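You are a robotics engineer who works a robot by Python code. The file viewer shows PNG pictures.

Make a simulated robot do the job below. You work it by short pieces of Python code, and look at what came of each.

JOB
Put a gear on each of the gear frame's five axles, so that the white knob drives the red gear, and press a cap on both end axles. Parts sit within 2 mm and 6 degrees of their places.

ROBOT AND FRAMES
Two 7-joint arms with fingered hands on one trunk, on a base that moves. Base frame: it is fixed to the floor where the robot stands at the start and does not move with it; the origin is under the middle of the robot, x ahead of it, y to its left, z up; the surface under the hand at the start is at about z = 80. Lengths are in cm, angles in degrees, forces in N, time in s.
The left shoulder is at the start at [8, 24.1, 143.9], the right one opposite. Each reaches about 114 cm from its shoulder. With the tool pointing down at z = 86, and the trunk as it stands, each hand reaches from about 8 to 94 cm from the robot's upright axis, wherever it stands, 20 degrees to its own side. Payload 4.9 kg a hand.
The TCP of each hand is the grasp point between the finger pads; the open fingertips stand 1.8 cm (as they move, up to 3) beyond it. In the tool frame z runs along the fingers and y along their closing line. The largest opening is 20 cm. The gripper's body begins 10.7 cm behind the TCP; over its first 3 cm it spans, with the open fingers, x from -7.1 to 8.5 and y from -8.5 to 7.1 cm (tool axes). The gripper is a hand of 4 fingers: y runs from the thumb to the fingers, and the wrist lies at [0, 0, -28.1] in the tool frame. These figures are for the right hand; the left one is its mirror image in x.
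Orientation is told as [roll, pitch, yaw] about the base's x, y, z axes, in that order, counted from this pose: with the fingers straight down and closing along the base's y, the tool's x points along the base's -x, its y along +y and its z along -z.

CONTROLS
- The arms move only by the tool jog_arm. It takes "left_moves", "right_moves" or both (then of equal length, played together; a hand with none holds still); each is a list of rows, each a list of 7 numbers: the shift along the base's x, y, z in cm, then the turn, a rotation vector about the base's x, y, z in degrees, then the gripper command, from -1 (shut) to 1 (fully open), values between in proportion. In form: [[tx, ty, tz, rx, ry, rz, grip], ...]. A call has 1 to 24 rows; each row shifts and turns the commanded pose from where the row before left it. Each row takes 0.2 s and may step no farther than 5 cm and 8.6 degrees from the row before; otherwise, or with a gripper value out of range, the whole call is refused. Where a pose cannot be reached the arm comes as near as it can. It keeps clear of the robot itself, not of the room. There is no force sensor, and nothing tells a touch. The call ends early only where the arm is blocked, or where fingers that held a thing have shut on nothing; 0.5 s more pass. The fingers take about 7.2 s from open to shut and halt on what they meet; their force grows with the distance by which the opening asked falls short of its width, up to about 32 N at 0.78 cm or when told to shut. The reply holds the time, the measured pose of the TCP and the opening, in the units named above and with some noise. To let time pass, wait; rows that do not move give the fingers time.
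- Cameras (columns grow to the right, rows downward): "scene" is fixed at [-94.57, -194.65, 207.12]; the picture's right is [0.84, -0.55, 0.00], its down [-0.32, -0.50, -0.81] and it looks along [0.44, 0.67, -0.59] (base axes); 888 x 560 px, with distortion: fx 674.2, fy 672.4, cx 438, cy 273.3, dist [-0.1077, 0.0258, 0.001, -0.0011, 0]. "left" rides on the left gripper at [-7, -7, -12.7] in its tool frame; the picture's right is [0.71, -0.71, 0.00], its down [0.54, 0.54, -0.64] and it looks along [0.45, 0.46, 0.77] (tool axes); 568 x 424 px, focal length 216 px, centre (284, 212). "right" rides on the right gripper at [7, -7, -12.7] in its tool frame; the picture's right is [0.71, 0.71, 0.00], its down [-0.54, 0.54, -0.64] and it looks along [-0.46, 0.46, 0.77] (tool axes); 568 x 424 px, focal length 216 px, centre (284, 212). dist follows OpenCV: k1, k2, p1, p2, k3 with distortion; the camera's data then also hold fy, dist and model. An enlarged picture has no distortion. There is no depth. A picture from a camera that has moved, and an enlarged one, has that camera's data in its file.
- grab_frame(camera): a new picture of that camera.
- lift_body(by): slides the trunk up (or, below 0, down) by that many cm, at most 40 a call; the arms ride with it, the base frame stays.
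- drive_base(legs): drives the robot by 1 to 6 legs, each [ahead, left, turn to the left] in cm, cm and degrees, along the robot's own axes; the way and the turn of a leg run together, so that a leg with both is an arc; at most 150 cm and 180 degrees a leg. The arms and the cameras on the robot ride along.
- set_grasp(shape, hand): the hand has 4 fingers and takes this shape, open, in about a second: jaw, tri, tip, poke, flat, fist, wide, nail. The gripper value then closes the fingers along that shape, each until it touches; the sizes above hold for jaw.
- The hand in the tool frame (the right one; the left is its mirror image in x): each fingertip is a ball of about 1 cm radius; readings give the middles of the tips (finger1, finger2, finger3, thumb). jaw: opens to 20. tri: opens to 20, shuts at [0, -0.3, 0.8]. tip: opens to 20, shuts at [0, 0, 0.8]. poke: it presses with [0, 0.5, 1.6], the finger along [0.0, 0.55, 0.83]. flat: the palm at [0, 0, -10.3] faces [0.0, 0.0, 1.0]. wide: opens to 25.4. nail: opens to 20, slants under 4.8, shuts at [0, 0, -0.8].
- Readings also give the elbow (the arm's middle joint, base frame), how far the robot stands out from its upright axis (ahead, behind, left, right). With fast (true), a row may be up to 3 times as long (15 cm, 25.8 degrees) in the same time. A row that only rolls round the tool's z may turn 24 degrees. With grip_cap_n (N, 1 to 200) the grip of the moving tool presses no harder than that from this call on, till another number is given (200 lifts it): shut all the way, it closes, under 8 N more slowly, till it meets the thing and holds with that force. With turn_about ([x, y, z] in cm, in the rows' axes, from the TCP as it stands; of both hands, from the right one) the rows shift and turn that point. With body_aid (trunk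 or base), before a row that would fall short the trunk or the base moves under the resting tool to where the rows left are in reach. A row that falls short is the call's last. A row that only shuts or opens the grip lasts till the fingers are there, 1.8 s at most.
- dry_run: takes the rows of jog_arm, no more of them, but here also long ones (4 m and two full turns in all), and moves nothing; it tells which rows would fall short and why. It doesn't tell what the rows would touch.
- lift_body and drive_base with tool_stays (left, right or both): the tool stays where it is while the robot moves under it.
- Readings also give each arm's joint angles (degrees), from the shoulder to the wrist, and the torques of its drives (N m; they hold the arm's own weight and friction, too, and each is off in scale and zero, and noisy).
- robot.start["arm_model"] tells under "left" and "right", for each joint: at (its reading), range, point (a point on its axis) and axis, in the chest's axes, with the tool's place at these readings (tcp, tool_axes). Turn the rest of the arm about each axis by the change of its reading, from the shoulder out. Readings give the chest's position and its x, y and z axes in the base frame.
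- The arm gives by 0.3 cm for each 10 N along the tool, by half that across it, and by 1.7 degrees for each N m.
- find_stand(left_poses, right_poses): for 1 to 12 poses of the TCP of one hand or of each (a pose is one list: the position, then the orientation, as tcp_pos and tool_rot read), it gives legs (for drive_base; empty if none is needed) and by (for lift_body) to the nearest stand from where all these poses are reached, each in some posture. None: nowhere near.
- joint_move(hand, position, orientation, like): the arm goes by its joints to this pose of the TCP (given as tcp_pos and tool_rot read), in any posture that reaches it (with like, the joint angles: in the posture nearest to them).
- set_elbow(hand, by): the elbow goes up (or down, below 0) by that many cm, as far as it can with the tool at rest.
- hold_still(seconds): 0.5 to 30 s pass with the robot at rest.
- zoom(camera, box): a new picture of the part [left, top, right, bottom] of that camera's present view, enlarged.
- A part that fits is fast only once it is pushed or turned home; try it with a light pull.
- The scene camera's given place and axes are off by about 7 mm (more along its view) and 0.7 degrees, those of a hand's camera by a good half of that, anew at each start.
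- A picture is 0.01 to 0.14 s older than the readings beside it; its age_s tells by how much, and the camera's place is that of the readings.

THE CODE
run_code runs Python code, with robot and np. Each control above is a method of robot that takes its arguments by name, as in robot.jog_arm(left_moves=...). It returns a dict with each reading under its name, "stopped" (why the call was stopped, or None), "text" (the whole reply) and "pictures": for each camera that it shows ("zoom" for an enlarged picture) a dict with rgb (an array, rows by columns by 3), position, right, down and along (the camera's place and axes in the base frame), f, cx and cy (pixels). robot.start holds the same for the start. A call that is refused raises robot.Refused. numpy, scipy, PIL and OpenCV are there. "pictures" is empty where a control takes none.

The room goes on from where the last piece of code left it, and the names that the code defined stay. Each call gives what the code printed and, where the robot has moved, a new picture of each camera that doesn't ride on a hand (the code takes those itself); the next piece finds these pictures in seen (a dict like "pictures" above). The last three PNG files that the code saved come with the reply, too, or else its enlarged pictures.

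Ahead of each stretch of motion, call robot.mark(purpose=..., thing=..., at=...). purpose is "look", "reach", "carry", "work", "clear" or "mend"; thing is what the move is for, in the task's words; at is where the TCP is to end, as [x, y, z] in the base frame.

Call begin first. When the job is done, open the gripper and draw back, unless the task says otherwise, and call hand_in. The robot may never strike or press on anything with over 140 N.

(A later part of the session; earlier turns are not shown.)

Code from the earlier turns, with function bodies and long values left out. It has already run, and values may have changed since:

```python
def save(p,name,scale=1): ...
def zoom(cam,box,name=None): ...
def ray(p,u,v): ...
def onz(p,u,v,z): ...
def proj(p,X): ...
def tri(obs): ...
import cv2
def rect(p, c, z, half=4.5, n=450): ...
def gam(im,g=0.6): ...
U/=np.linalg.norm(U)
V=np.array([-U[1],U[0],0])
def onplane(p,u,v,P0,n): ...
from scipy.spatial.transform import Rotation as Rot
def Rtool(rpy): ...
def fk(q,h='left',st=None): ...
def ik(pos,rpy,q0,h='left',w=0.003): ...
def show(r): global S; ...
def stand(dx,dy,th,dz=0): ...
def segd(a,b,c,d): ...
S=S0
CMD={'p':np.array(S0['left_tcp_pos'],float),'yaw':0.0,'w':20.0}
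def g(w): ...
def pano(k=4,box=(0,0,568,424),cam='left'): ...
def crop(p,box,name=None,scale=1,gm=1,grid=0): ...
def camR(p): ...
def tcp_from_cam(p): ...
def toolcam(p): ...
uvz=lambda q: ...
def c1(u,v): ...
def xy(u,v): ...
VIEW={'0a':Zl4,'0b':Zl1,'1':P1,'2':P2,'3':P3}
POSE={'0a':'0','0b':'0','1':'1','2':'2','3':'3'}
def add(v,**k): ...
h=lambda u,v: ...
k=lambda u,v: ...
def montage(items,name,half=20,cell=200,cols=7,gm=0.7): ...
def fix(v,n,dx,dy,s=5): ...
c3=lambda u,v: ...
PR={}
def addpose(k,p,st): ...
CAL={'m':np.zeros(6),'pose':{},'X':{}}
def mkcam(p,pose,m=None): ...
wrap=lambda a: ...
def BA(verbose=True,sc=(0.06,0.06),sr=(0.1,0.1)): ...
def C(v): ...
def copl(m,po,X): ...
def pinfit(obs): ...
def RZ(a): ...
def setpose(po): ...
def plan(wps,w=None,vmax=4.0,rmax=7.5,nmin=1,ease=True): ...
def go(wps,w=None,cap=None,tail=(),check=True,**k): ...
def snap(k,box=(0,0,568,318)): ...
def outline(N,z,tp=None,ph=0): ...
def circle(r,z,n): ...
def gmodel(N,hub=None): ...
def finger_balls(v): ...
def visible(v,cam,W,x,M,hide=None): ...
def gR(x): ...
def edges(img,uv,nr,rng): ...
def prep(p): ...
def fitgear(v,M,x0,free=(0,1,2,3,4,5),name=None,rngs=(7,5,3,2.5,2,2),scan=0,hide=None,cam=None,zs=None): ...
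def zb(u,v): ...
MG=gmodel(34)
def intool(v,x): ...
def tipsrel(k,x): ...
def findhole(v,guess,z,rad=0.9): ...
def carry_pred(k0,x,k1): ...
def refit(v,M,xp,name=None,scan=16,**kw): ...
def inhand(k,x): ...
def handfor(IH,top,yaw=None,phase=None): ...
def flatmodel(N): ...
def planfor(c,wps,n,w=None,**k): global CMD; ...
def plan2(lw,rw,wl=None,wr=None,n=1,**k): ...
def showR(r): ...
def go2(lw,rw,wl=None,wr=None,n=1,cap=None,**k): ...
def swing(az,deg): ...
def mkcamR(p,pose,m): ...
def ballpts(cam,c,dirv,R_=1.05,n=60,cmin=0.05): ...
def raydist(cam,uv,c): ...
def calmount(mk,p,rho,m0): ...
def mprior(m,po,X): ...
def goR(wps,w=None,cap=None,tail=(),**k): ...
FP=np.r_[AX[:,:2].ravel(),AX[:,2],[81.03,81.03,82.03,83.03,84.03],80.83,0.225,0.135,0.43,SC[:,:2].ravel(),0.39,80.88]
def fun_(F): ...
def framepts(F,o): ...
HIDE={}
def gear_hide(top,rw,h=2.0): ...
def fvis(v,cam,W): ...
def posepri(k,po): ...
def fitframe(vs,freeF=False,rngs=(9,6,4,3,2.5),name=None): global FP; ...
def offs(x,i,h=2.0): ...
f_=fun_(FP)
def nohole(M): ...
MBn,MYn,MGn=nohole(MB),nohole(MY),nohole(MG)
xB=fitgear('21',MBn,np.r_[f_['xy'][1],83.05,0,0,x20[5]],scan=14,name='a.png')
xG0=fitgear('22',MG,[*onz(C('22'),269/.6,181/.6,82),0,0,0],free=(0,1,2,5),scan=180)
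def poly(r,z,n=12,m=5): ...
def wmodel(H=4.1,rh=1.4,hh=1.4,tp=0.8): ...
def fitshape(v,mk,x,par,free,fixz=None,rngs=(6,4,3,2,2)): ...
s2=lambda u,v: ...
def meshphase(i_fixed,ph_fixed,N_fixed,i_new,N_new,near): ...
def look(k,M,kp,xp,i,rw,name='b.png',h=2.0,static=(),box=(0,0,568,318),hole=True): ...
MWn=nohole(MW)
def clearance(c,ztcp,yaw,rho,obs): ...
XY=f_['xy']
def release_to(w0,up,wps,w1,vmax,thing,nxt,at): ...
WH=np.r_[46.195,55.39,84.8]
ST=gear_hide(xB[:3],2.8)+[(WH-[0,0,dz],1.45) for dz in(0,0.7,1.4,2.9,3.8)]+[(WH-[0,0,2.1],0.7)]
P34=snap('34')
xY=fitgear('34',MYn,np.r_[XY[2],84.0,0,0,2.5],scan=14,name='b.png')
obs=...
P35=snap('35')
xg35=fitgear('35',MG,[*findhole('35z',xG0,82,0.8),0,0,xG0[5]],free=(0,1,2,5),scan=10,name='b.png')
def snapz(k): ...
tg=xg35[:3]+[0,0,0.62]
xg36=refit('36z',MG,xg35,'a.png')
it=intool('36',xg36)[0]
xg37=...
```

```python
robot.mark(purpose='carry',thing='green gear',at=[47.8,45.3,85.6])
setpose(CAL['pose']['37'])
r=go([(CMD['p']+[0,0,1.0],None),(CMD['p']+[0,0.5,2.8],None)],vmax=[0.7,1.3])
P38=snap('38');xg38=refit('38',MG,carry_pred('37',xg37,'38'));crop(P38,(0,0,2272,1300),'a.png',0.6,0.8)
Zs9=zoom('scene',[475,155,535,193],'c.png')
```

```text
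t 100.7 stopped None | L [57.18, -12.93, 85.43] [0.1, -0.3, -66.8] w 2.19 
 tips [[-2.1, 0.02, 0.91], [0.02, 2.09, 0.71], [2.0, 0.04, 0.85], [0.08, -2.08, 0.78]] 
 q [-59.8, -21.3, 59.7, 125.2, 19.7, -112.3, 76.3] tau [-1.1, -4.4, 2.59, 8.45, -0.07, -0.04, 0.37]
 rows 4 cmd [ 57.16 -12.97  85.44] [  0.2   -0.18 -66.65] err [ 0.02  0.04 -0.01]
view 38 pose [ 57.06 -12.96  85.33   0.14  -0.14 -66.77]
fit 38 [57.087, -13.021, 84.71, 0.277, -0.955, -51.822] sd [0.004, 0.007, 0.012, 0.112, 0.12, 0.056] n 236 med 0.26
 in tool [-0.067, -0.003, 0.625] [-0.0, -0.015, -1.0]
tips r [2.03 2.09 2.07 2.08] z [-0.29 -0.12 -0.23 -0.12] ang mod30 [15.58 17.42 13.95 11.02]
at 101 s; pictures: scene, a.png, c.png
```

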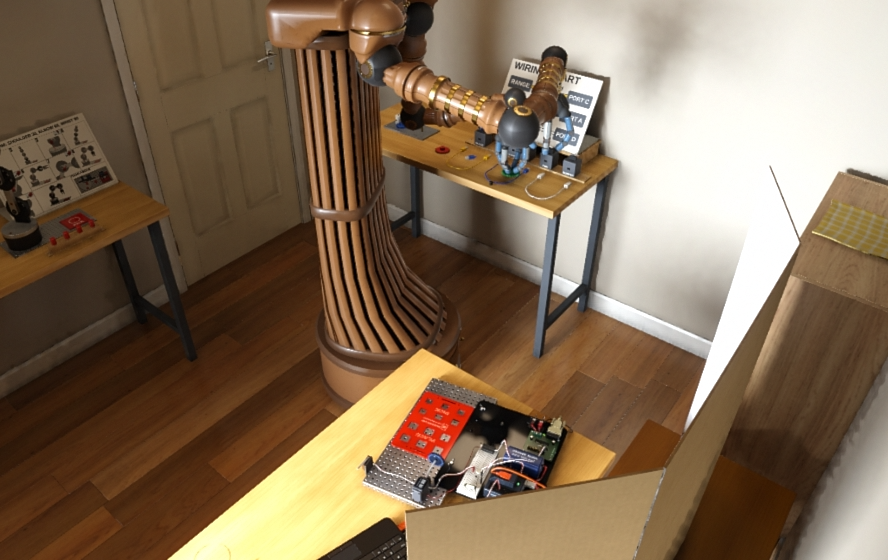

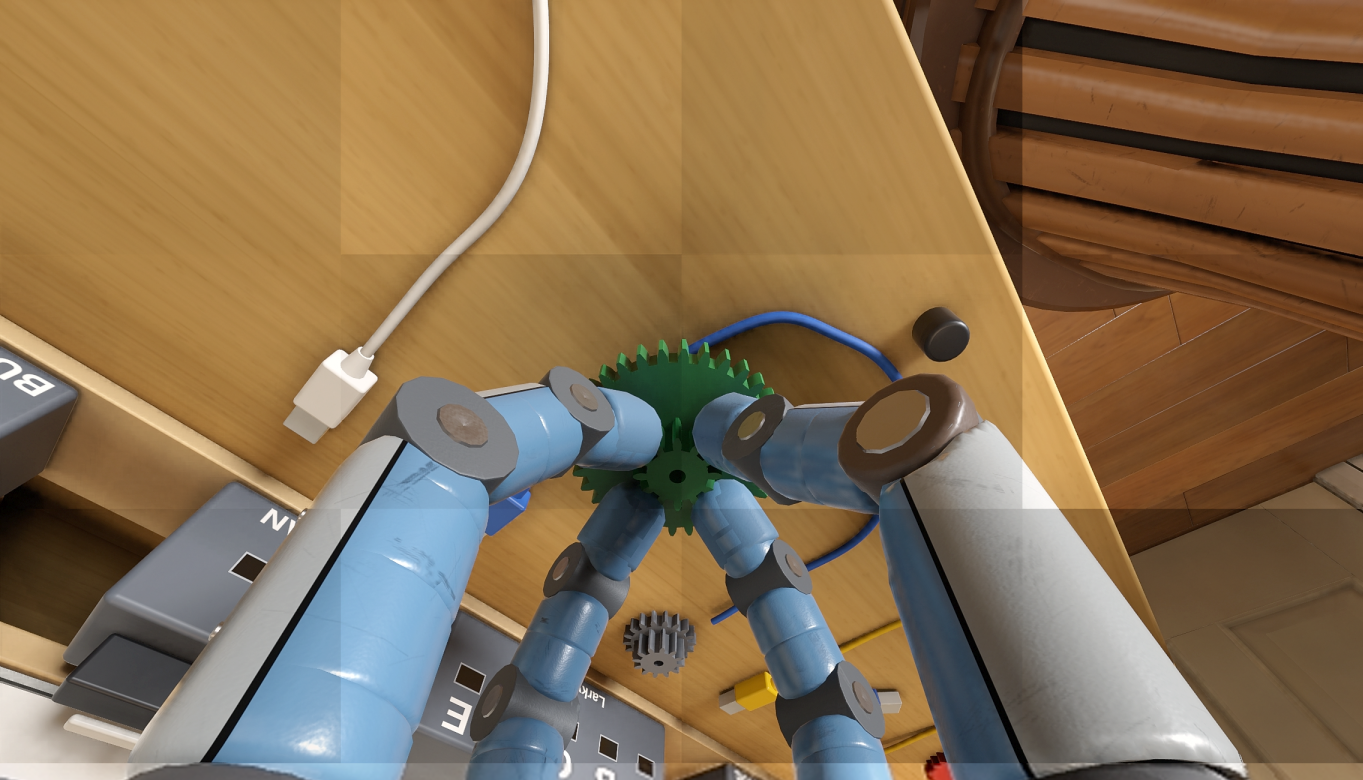

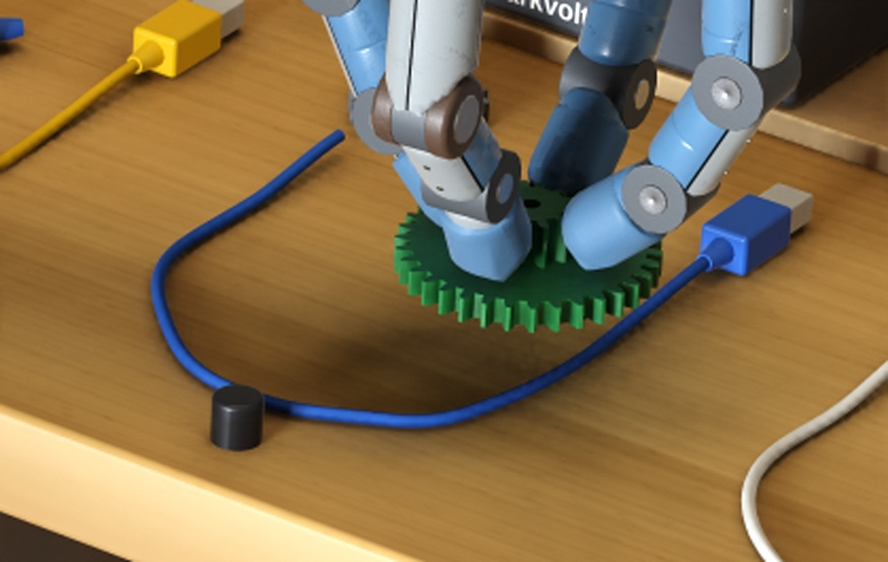

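```python
IH=inhand('38',xg38);setpose(CAL['pose']['38'])
phG=meshphase(2,xY[5],12,3,34,-69.5)
pT,RT=handfor(IH,[*(XY[3]+[-0.08,0.08]),85.22+0.55+2],phase=phG);RT=RZ(RT.as_euler('xyz',degrees=True)[2]);print(phG,pT,RT.as_euler('xyz',degrees=True))
r=go([((56.5,-8,86.5),RZ(-68)),((51,28,88),RT),((47,38,90.5),None),(pT+[-0.5,-1.2,2],None),(pT+[-0.1,0.1,1.5],None),(pT,None)],vmax=[2.5,3.5,3,2.5,1.2,0.7])
ST=ST+gear_hide(xY[:3],2.4)
def snap(k,box=(0,0,568,318)):
    p=pano(4,box);VIEW[k]=p;POSE[k]=k;addpose(k,p,S)
    VIEW[k+'z']=zoom('left',[217,128,351,228]);POSE[k+'z']=k
    CAL['pose'][k]=np.r_[0.6*PR[k][0]+0.4*PR[k][2],PR[k][1]+0.4*wrap(PR[k][3]-PR[k][1])]
    print('view',k,'pose',CAL['pose'][k]);return p
xg39=look('39',MG,'38',xg38,3,3.6,static=ST)
Zs8=zoom('scene',[380,100,450,144],'c.png')
```

```text
-69.54771594052147 [47.71 45.47 88.39] [  0.    0.  -84.5]
t 106.0 stopped None | L [47.71, 45.57, 88.53] [-0.3, 0.3, -84.5] w 2.23 
 tips [[-2.1, 0.02, 0.91], [0.02, 2.09, 0.71], [2.0, 0.04, 0.85], [0.08, -2.08, 0.78]] 
 q [-10.6, -54.7, 75.4, 114.4, 52.0, -93.0, -2.6] tau [-1.05, -22.16, 7.66, 5.53, -0.02, 0.01, 0.32]
 rows 24 cmd [47.71 45.47 88.39] [  0.    0.  -84.5] err [-0.    0.1   0.14]
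view 39 pose [ 47.69  45.58  88.4   -0.16   0.26 -84.48]
 frame 39 n 54 feat [0, 1, 4, 6] med 0.31 pose [47.722, 45.563, 88.37, -0.08, 0.234, -84.304] sd [0.009, 0.009, 0.012] d_read [ 0.03 -0.01 -0.06]
fit 39z [47.702, 45.496, 87.744, 0.752, -3.019, -69.542] sd [0.005, 0.005, 0.011, 0.103, 0.106, 0.054] n 238 med 0.29
 in tool [-0.067, -0.026, 0.625] [-0.004, -0.055, -0.998]
tips r [2.03 2.11 2.07 2.07] z [-0.28 -0.2  -0.24 -0.04] ang mod30 [16.08 17.59 13.76 11.15]
 bottom-axle [0.018, 0.203] top-axle [-0.087, 0.177] over tip 0.501 over collar 2.705
at 106 s; pictures: scene, b.png, a.png, c.png
```

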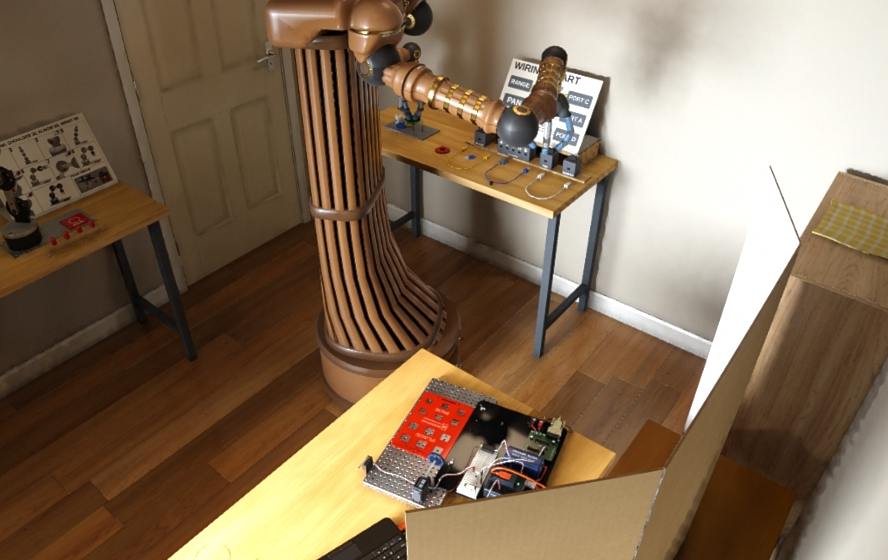

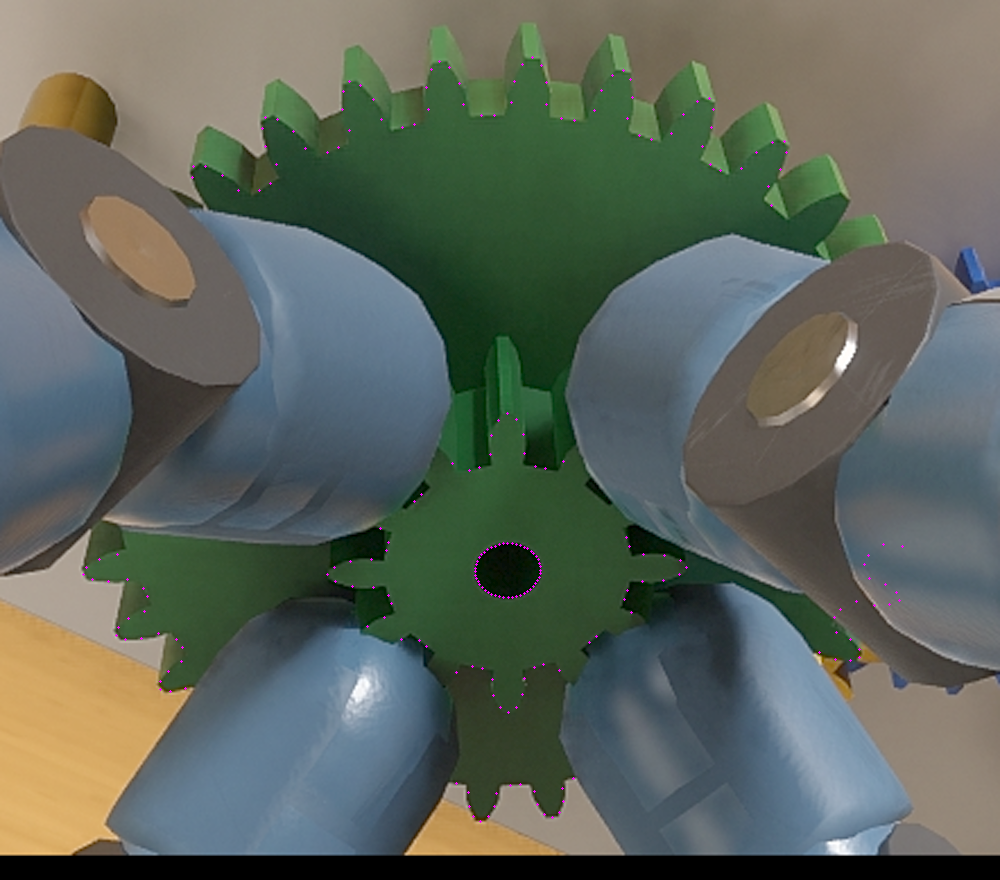

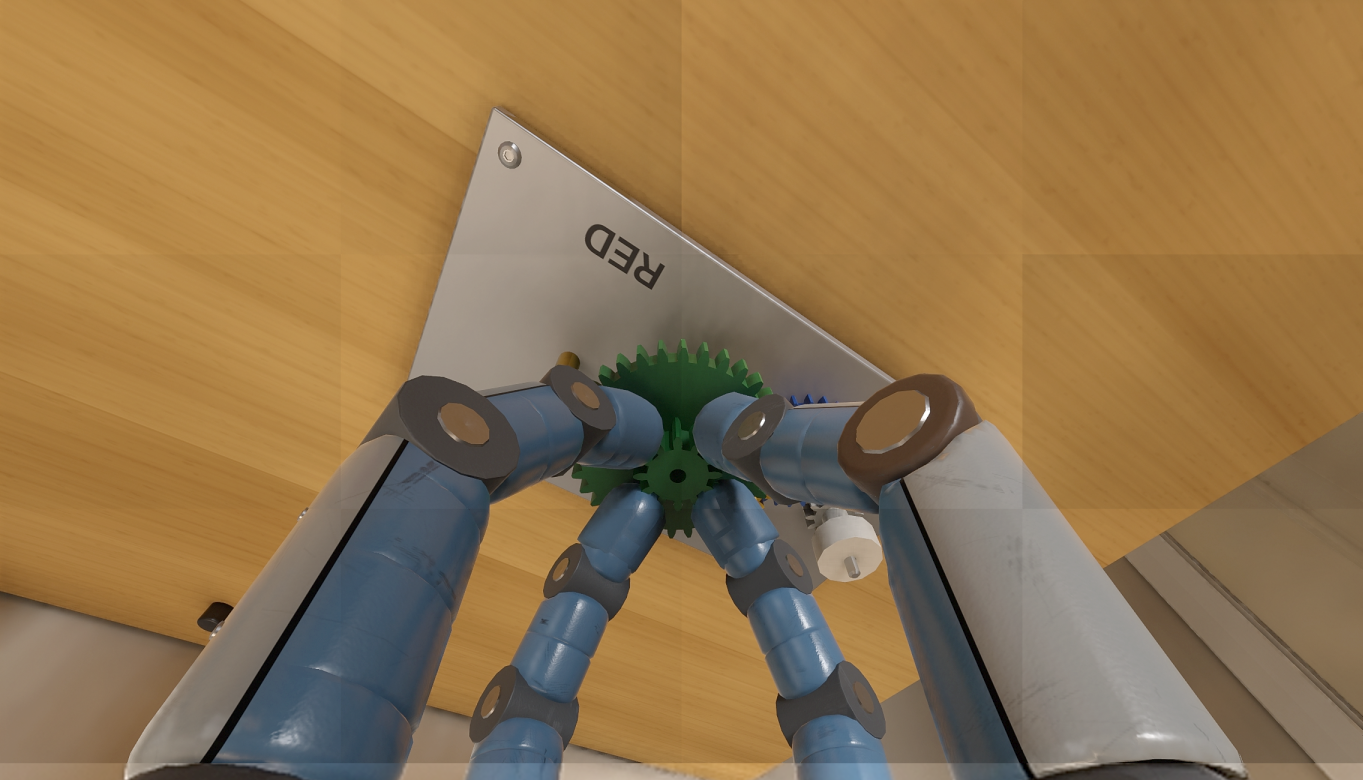

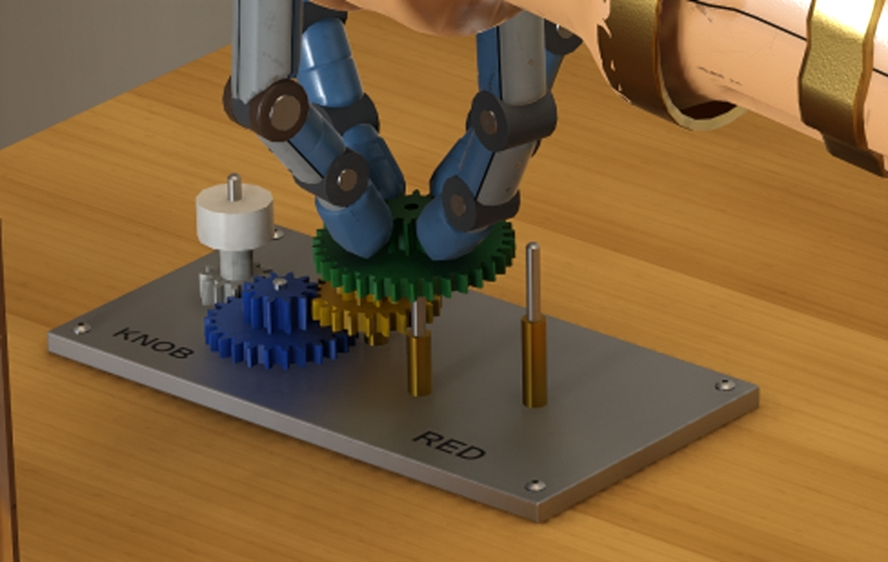

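```python
def textpts(v,c,half):
    n=int(half*200);im=rect(C(v),c,f_['pz']+0.005,half,n).astype(np.float32).mean(2);im=cv2.GaussianBlur(im,(0,0),1.5)
    bg=cv2.medianBlur(im.astype(np.uint8),151).astype(np.float32);rel=im/np.maximum(bg,1)
    s=np.linspace(-half,half,n);Yg,Xg=np.meshgrid(c[1]-s,c[0]-s);uu=Xg*U[0]+Yg*U[1];vv=Xg*V[0]+Yg*V[1]
    reg=(abs(uu-np.r_[c,0]@U)<0.85)&(abs(vv-np.r_[c,0]@V)<2.2)
    lo=np.percentile(rel[reg],4);m=((rel<(1+lo)/2)&reg).astype(np.uint8)
    cs,_=cv2.findContours(m,cv2.RETR_LIST,cv2.CHAIN_APPROX_NONE);P=[];T=[]
    for cc in cs:
        cc=cc[:,0].astype(float)
        if len(cc)<60: continue
        for i in range(0,len(cc),16):
            a,b_,q=cc[i-6],cc[(i+6)%len(cc)],cc[i]
            if np.linalg.norm((a+b_)/2-q)>1.0: continue
            w=lambda z:np.array([c[0]+half-z[1]*2*half/(n-1),c[1]+half-z[0]*2*half/(n-1),f_['pz']+0.005])
            P.append(w(q));t=w(b_)-w(a);T.append(t/np.linalg.norm(t))
    return np.array(P),np.array(T)
cR_=onz(C('30'),780/.6,92/.6,f_['pz'])[:2];cK_=onz(C('8'),1010/.65,212/.65,f_['pz'])[:2]
TXT=[textpts('30',cR_,2.6),textpts('8',cK_,2.6)];print([len(t[0]) for t in TXT])
framepts0=framepts
def framepts(F,o):
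    W,T,own=framepts0(F,o)
    return np.vstack([W]+[t[0] for t in TXT]),np.vstack([T]+[t[1] for t in TXT]),np.r_[own,[9]*len(TXT[0][0]),[10]*len(TXT[1][0])]
FP[0:2]=[46.205,55.39];FP[15]=81.04;f_=fun_(FP);XY=f_['xy']
for v in('18','33','2'):
    o=CAL['pose'][v].copy();fitframe([v],rngs=(3,2));print((CAL['pose'][v]-o).round(3).tolist())
fitframe(['39'],rngs=(6,4,3,2),name='a.png');xg39=refit('39z',MG,xg39);bt=offs(xg39,3)
_=fitgear('39',MWn,np.r_[WH,0,0,84],free=(0,1,5),scan=8)
```

```text
[98, 78]
 frame 18 n 276 feat [0, 2, 3, 4, 5, 8, 9] med 0.21 pose [45.738, 51.584, 86.293, -0.169, 0.157, -64.094] sd [0.004, 0.002, 0.007] d_read [-0.05 -0.04  0.07]
[-0.002, -0.0, -0.003, -0.001, -0.01, 0.008]
 frame 33 n 353 feat [0, 1, 3, 4, 5, 7, 8, 9, 10] med 0.24 pose [48.641, 49.834, 84.793, -0.176, 0.015, -41.881] sd [0.002, 0.002, 0.005] d_read [-0.07  0.02 -0.07]
[-0.001, -0.0, -0.003, 0.001, -0.011, 0.011]
 frame 2 n 496 feat [1, 2, 3, 4, 5, 6, 7, 9, 10] med 0.2 pose [55.771, 40.809, 99.066, -0.06, 0.165, -91.314] sd [0.013, 0.012, 0.018] d_read [ 0.07  0.01 -0.04]
[-0.005, 0.01, -0.008, 0.019, -0.028, -0.007]
 frame 39 n 153 feat [0, 1, 4, 6, 9] med 0.38 pose [47.722, 45.558, 88.359, -0.077, 0.248, -84.258] sd [0.008, 0.007, 0.012] d_read [ 0.03 -0.02 -0.07]
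fit 39z [47.702, 45.491, 87.733, 0.768, -3.02, -69.497] sd [0.005, 0.005, 0.011, 0.103, 0.106, 0.054] n 238 med 0.29
 in tool [-0.067, -0.026, 0.625] [-0.004, -0.055, -0.998]
tips r [2.03 2.11 2.07 2.07] z [-0.28 -0.2  -0.24 -0.04] ang mod30 [16.08 17.59 13.76 11.15]
 bottom-axle [0.019, 0.199] top-axle [-0.087, 0.173] over tip 0.49 over collar 2.694
fit 39 [46.23, 55.429, 84.8, 0.0, 0.0, 83.289] sd [0.005, 0.005, 0.429] n 106 med 0.2
at 106 s; pictures: a.png
```

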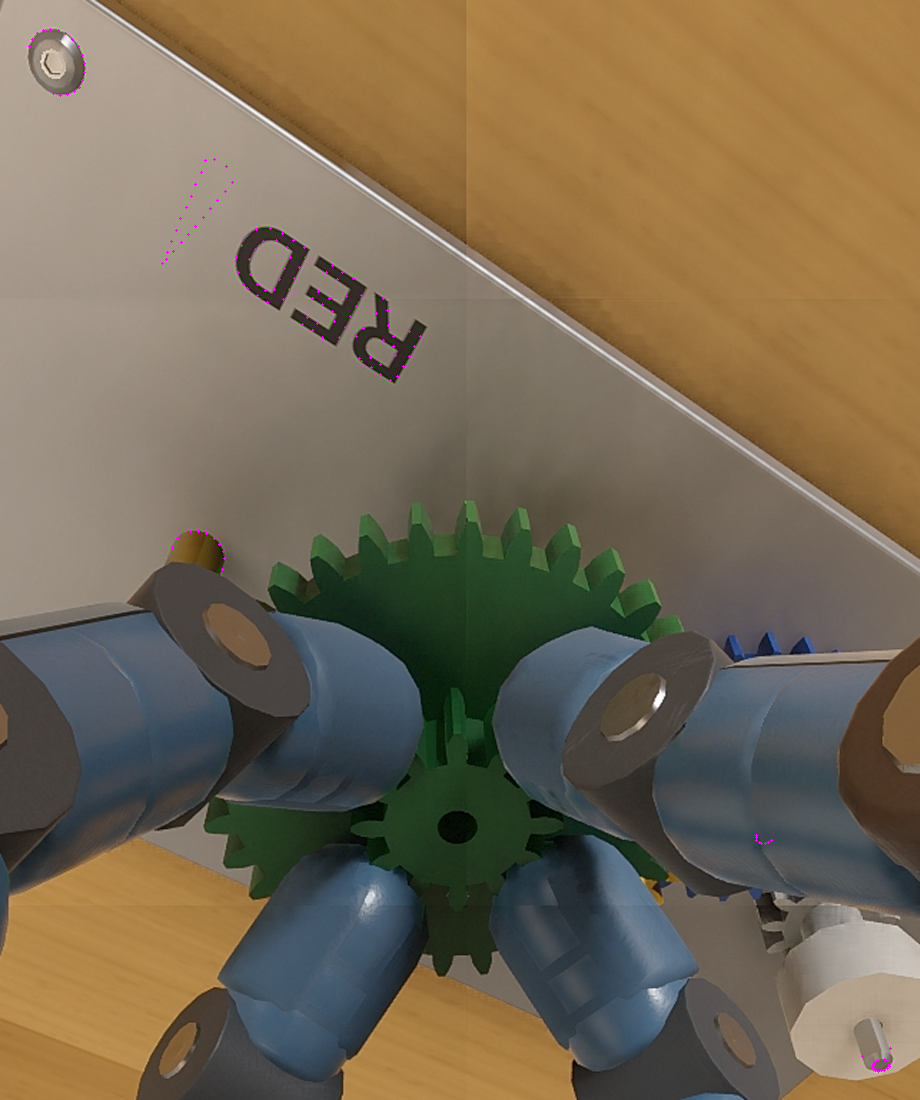

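```python
vv=TXT[0][0]@V;m=vv>np.r_[cR_,0]@V-1.75;TXT[0]=(TXT[0][0][m],TXT[0][1][m]);print(m.sum())
def align(k,x,i,h,dz,ph=None,gain=1.0):
    setpose(CAL['pose'][k]);bt=x[:3]+gR(x).apply([0,0,-h])
    dR=Rot.from_rotvec(-gain*np.radians([x[3],x[4],0]))
    if ph is not None: dR=RZ(ph-x[5])*dR
    return np.r_[XY[i],bt[2]+dz]+dR.apply(CMD['p']-bt),dR*CMD['R']
p,R_=align('39',xg39,3,2,-0.22,phG,0.85)
r=go([(p,R_)],nmin=2,ease=False)
xg40=look('40',MG,'39',xg39,3,3.6,static=ST)
```

```text
76
t 106.9 stopped None | L [47.96, 45.33, 88.26] [-2.7, -0.4, -84.5] w 2.25 
 tips [[-2.1, 0.02, 0.91], [0.02, 2.09, 0.71], [1.96, 0.1, 0.77], [0.0, -1.88, 0.85]] 
 q [-12.8, -54.9, 76.0, 113.0, 52.9, -94.9, -1.8] tau [0.37, -22.27, 8.14, 5.44, -0.14, -0.06, 0.31]
 rows 2 cmd [47.82 45.39 88.14] [ -2.7   -0.15 -84.31] err [ 0.14 -0.06  0.12]
view 40 pose [ 47.9   45.39  88.22  -2.62  -0.33 -84.52]
 frame 40 n 115 feat [0, 1, 4, 6, 9] med 0.43 pose [47.883, 45.405, 88.173, -2.588, -0.317, -84.506] sd [0.009, 0.01, 0.014] d_read [-0.02  0.02 -0.05]
fit 40z [47.895, 45.332, 87.548, 0.38, 1.303, -69.897] sd [0.004, 0.005, 0.011, 0.111, 0.107, 0.057] n 228 med 0.3
 in tool [-0.071, 0.032, 0.625] [-0.014, -0.023, -1.0]
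tips r [2.03 2.06 2.03 1.92] z [-0.26 -0.13 -0.18 -0.18] ang mod30 [14.84 17.86 13.57 13.34]
 bottom-axle [0.06, 0.026] top-axle [0.106, 0.013] over tip 0.302 over collar 2.507
at 107 s; pictures: scene, b.png, a.png
```

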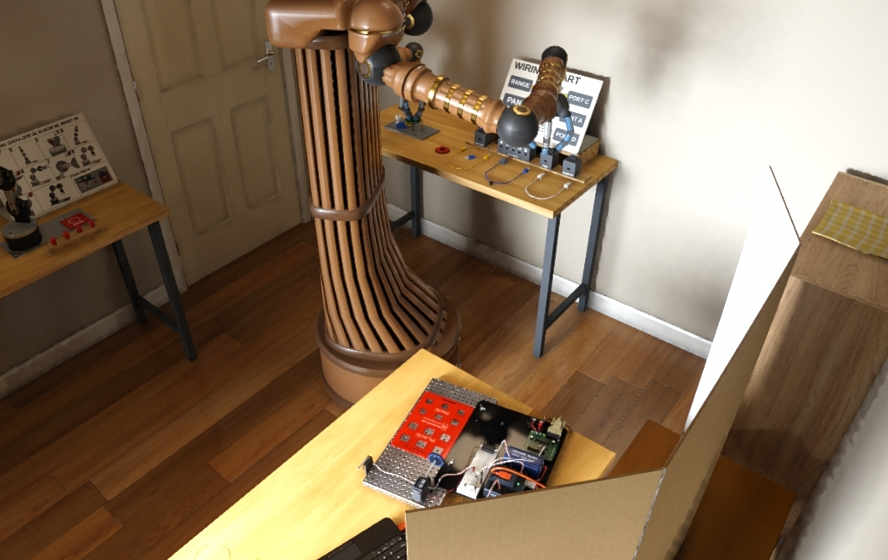

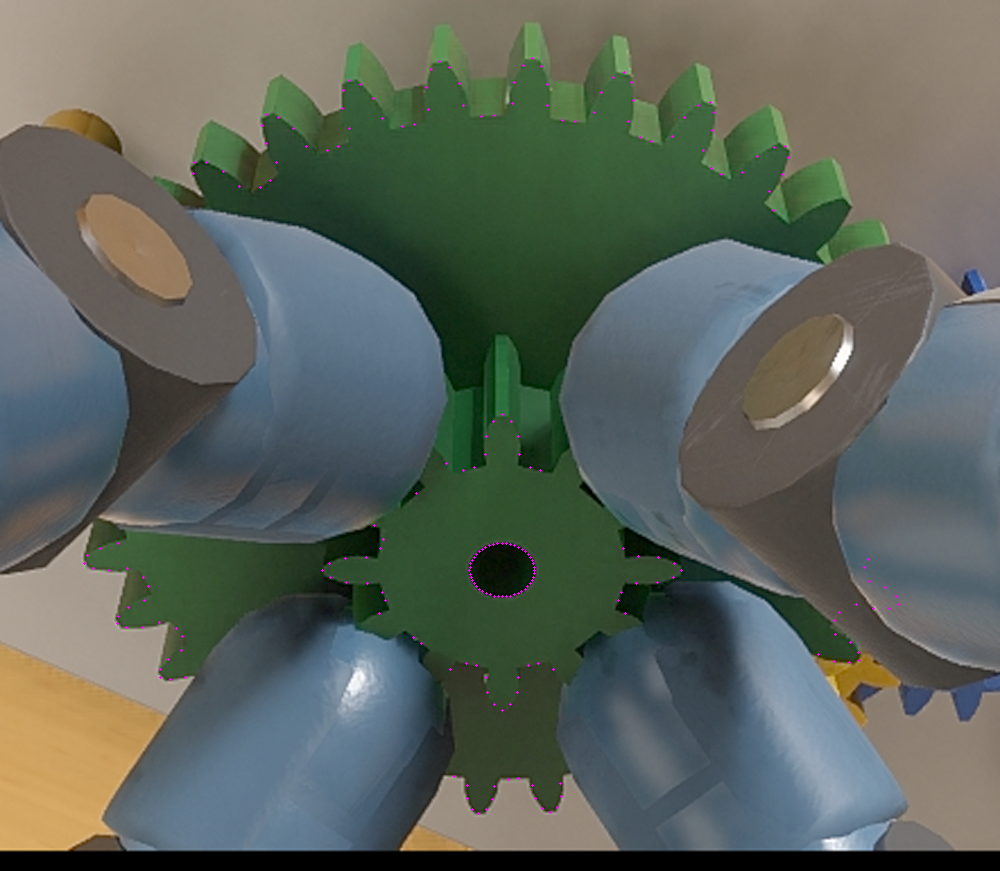

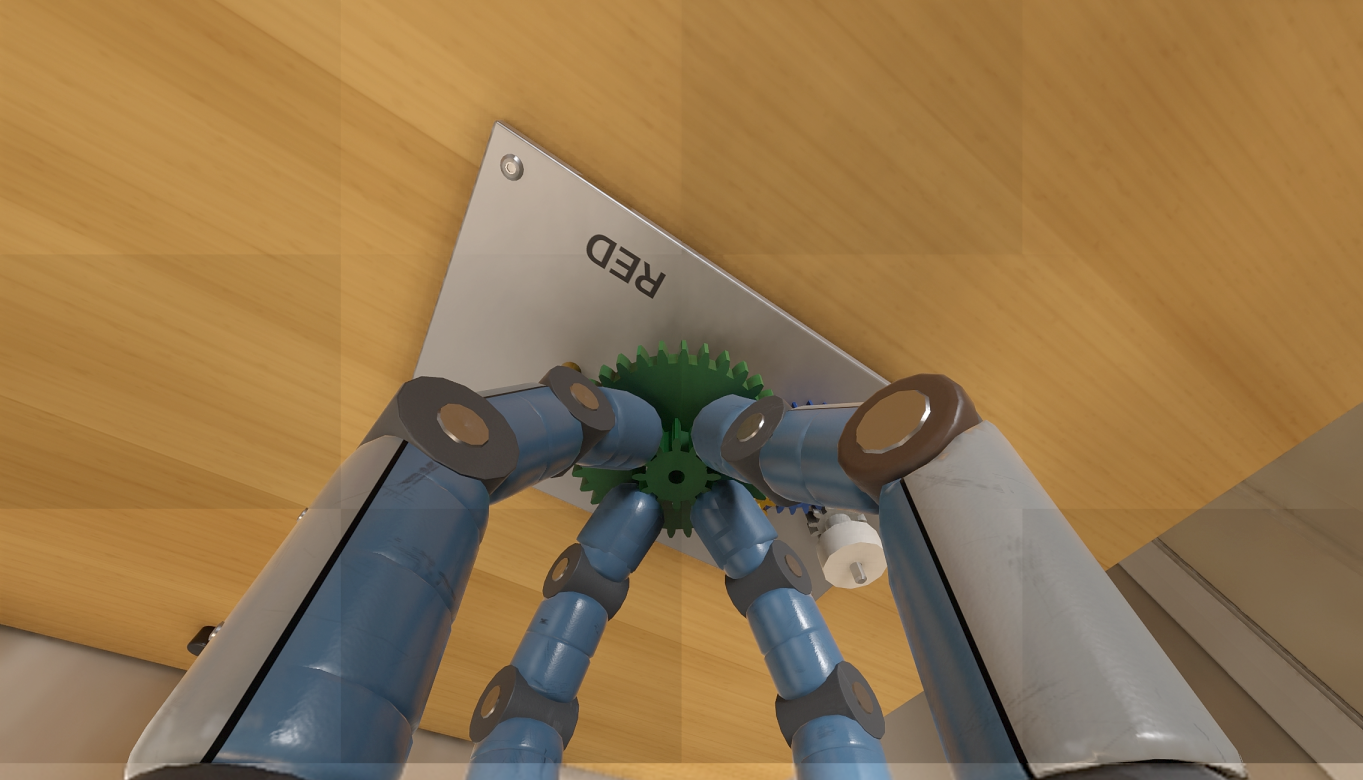

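```python
p,R_=align('40',xg40,3,2,-0.12,phG,1.0)
r=go([(p,R_),(p+[0,0,-0.6],None)],vmax=[0.15,0.25],ease=False)
xg41=look('41',MG,'40',xg40,3,3.6,static=ST)
Zs8=zoom('scene',[380,100,450,144],'c.png')
```

```text
t 107.9 stopped None | L [47.85, 45.34, 87.58] [-1.4, -0.8, -84.2] w 2.25 
 tips [[-2.1, 0.02, 0.91], [0.02, 2.09, 0.71], [1.96, 0.1, 0.77], [0.0, -1.88, 0.85]] 
 q [-11.5, -54.3, 75.3, 112.7, 52.6, -93.4, -2.6] tau [-0.33, -22.55, 8.16, 5.68, 0.06, -0.11, 0.35]
 rows 4 cmd [47.76 45.4  87.45] [ -1.33  -0.82 -84.17] err [ 0.09 -0.06  0.13]
view 41 pose [ 47.8   45.31  87.51  -1.39  -0.76 -84.15]
 frame 41 n 116 feat [0, 1, 6, 9] med 0.45 pose [47.752, 45.391, 87.378, -1.393, -0.867, -84.132] sd [0.009, 0.013, 0.022] d_read [-0.06  0.07 -0.14]
fit 41z [47.78, 45.313, 86.755, 0.023, -0.231, -69.501] sd [0.005, 0.006, 0.012, 0.111, 0.11, 0.055] n 229 med 0.3
 in tool [-0.071, 0.035, 0.623] [-0.015, -0.028, -0.999]
tips r [2.03 2.05 2.03 1.92] z [-0.26 -0.15 -0.18 -0.17] ang mod30 [14.72 17.85 13.66 13.34]
 bottom-axle [-0.001, -0.004] top-axle [-0.009, -0.005] over tip -0.491 over collar 1.713
at 108 s; pictures: scene, b.png, a.png, c.png
```

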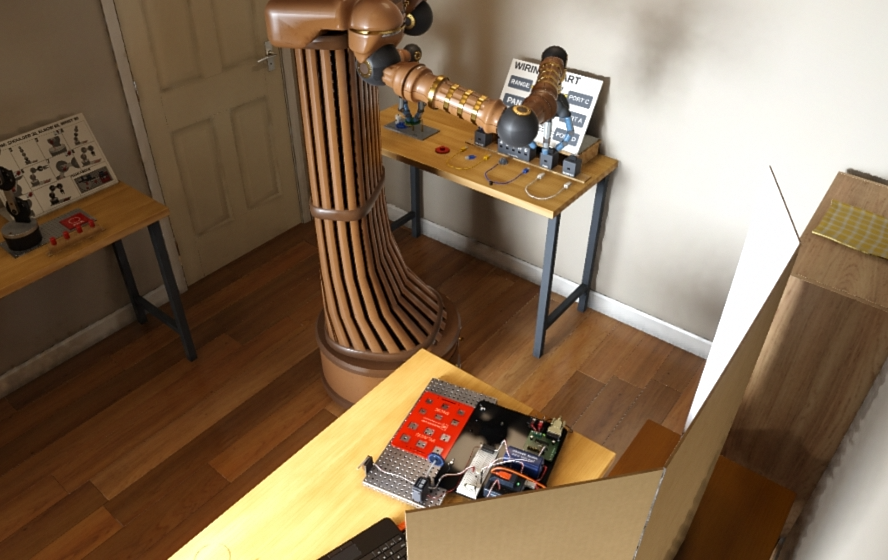

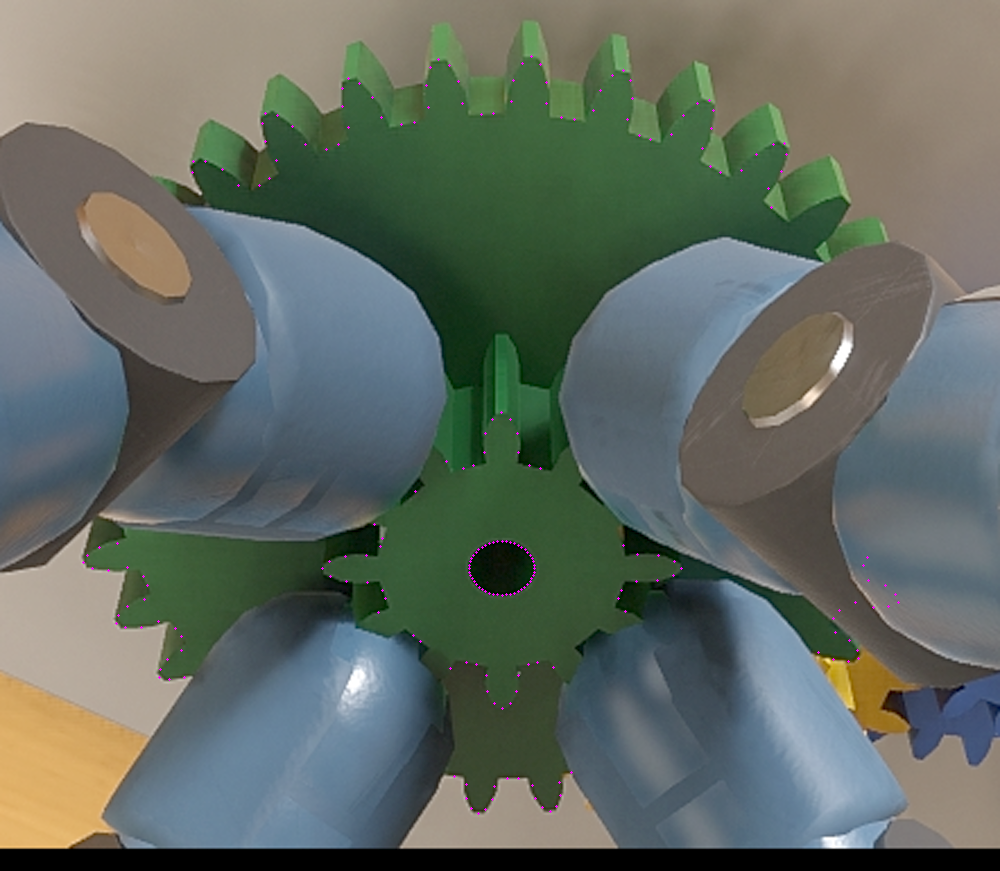

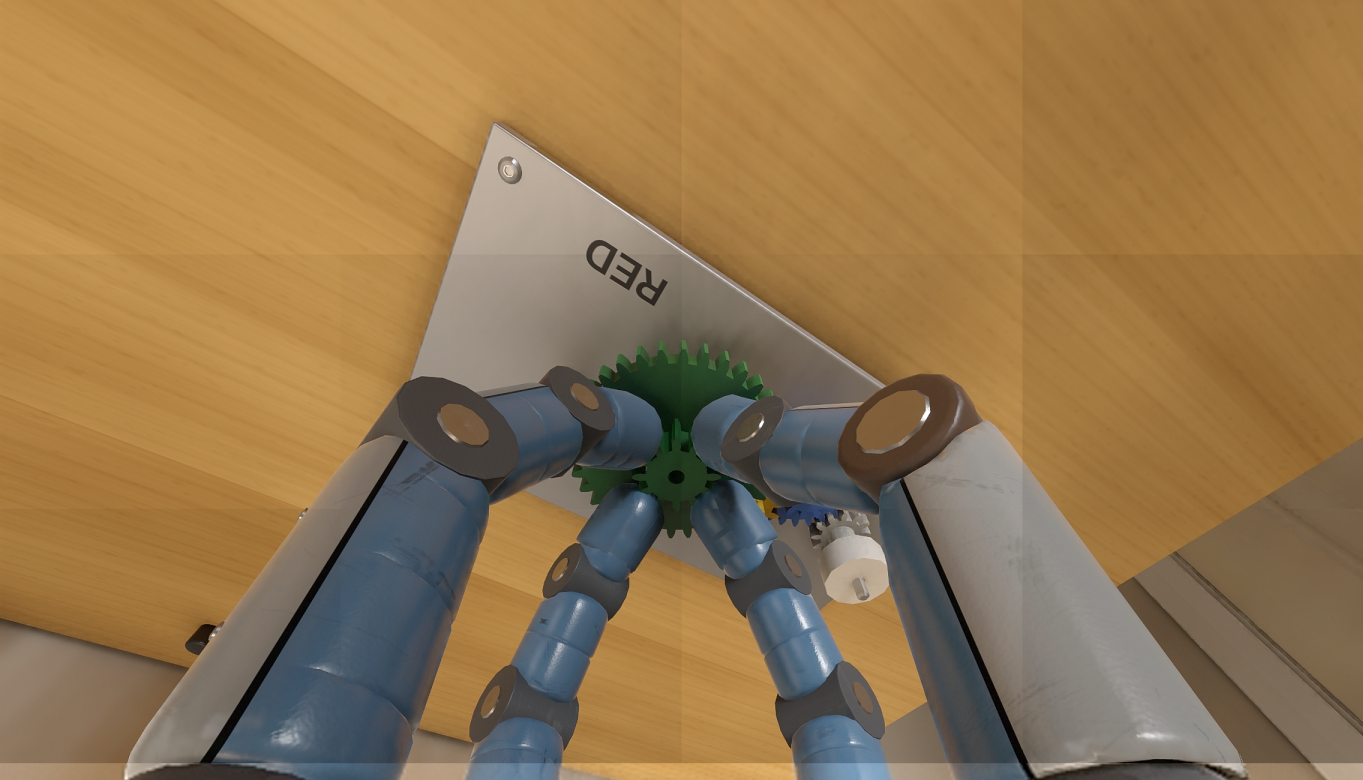

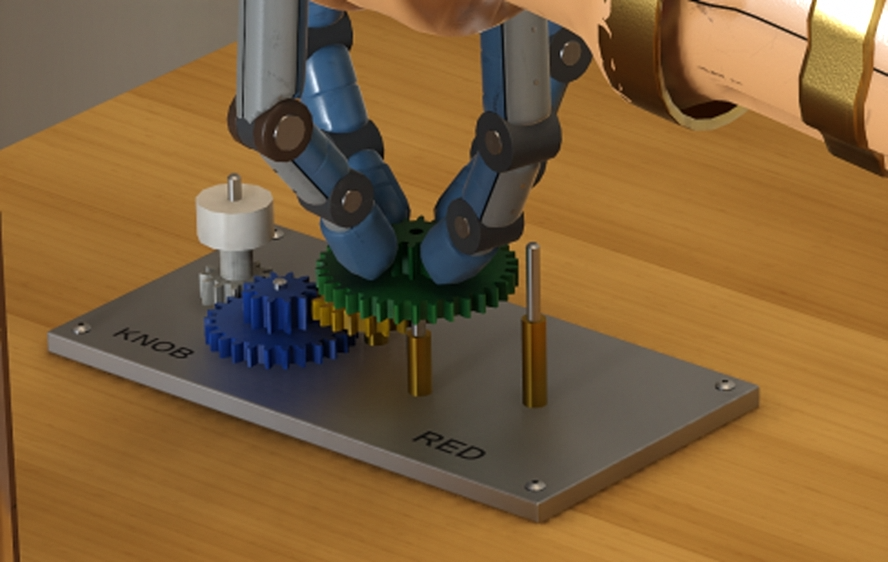

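```python
r=go([(CMD['p']+[0,0,-1.72],None)],vmax=0.35)
xg42=look('42',MGn,'41',xg41,3,3.6,static=ST,hole=False)
Zs8=zoom('scene',[380,100,450,144],'c.png')
def rmodel(H=2.0,rh=1.1,hw=1.2):
    parts=[circle(.25,0,48),circle(rh,0,90),outline(30,-hw)]
    return dict(P=np.vstack([p for p,t in parts]),T=np.vstack([t for p,t in parts]),part=np.concatenate([[i]*len(p) for i,(p,t) in enumerate(parts)]),occ=[(rh,-hw,0)])
xR0=fitgear('17',rmodel(),[*onz(C('17'),448/.65,218/.65,82),0,0,0],free=(0,1,2,5),scan=12)
xR0,pr=fitshape('17',rmodel,xR0,[2,1.1,1.2],(0,1,2,5),fixz=80.0)
```

```text
t 109.4 stopped None | L [47.76, 45.34, 85.96] [-1.4, -0.8, -84.2] w 2.26 
 tips [[-2.08, 0.16, 0.78], [-0.03, 2.17, 0.81], [1.96, 0.1, 0.77], [-0.04, -1.82, 0.68]] 
 q [-11.3, -53.6, 74.1, 111.4, 51.5, -92.0, -3.3] tau [0.13, -22.0, 7.3, 5.69, 0.43, -0.4, 0.38]
 rows 6 cmd [47.76 45.4  85.73] [ -1.33  -0.82 -84.17] err [-0.   -0.06  0.23]
view 42 pose [ 47.77  45.23  85.84  -1.34  -0.82 -84.21]
 frame 42 n 126 feat [0, 1, 4, 6, 9] med 0.43 pose [47.718, 45.366, 85.9, -1.371, -0.786, -84.249] sd [0.007, 0.005, 0.011] d_read [-0.05  0.11  0.04]
fit 42z [47.782, 45.295, 85.281, 0.384, 0.531, -69.366] sd [0.005, 0.006, 0.013, 0.13, 0.128, 0.063] n 175 med 0.31
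 in tool [-0.068, 0.071, 0.619] [-0.021, -0.015, -1.0]
 bottom-axle [-0.026, -0.01] top-axle [-0.007, -0.023] over tip -1.965 over collar 0.239
fit 17 [48.331, 22.283, 81.968, 0.0, 0.0, -1.542] sd [0.004, 0.002, 0.009, 0.042] n 408 med 0.29
shape [48.33, 22.283, 81.97, 0.0, 0.0, -1.529] [1.97, 1.098, 1.202] 0.2571909653606678
at 109 s; pictures: scene, b.png, a.png, c.png
```

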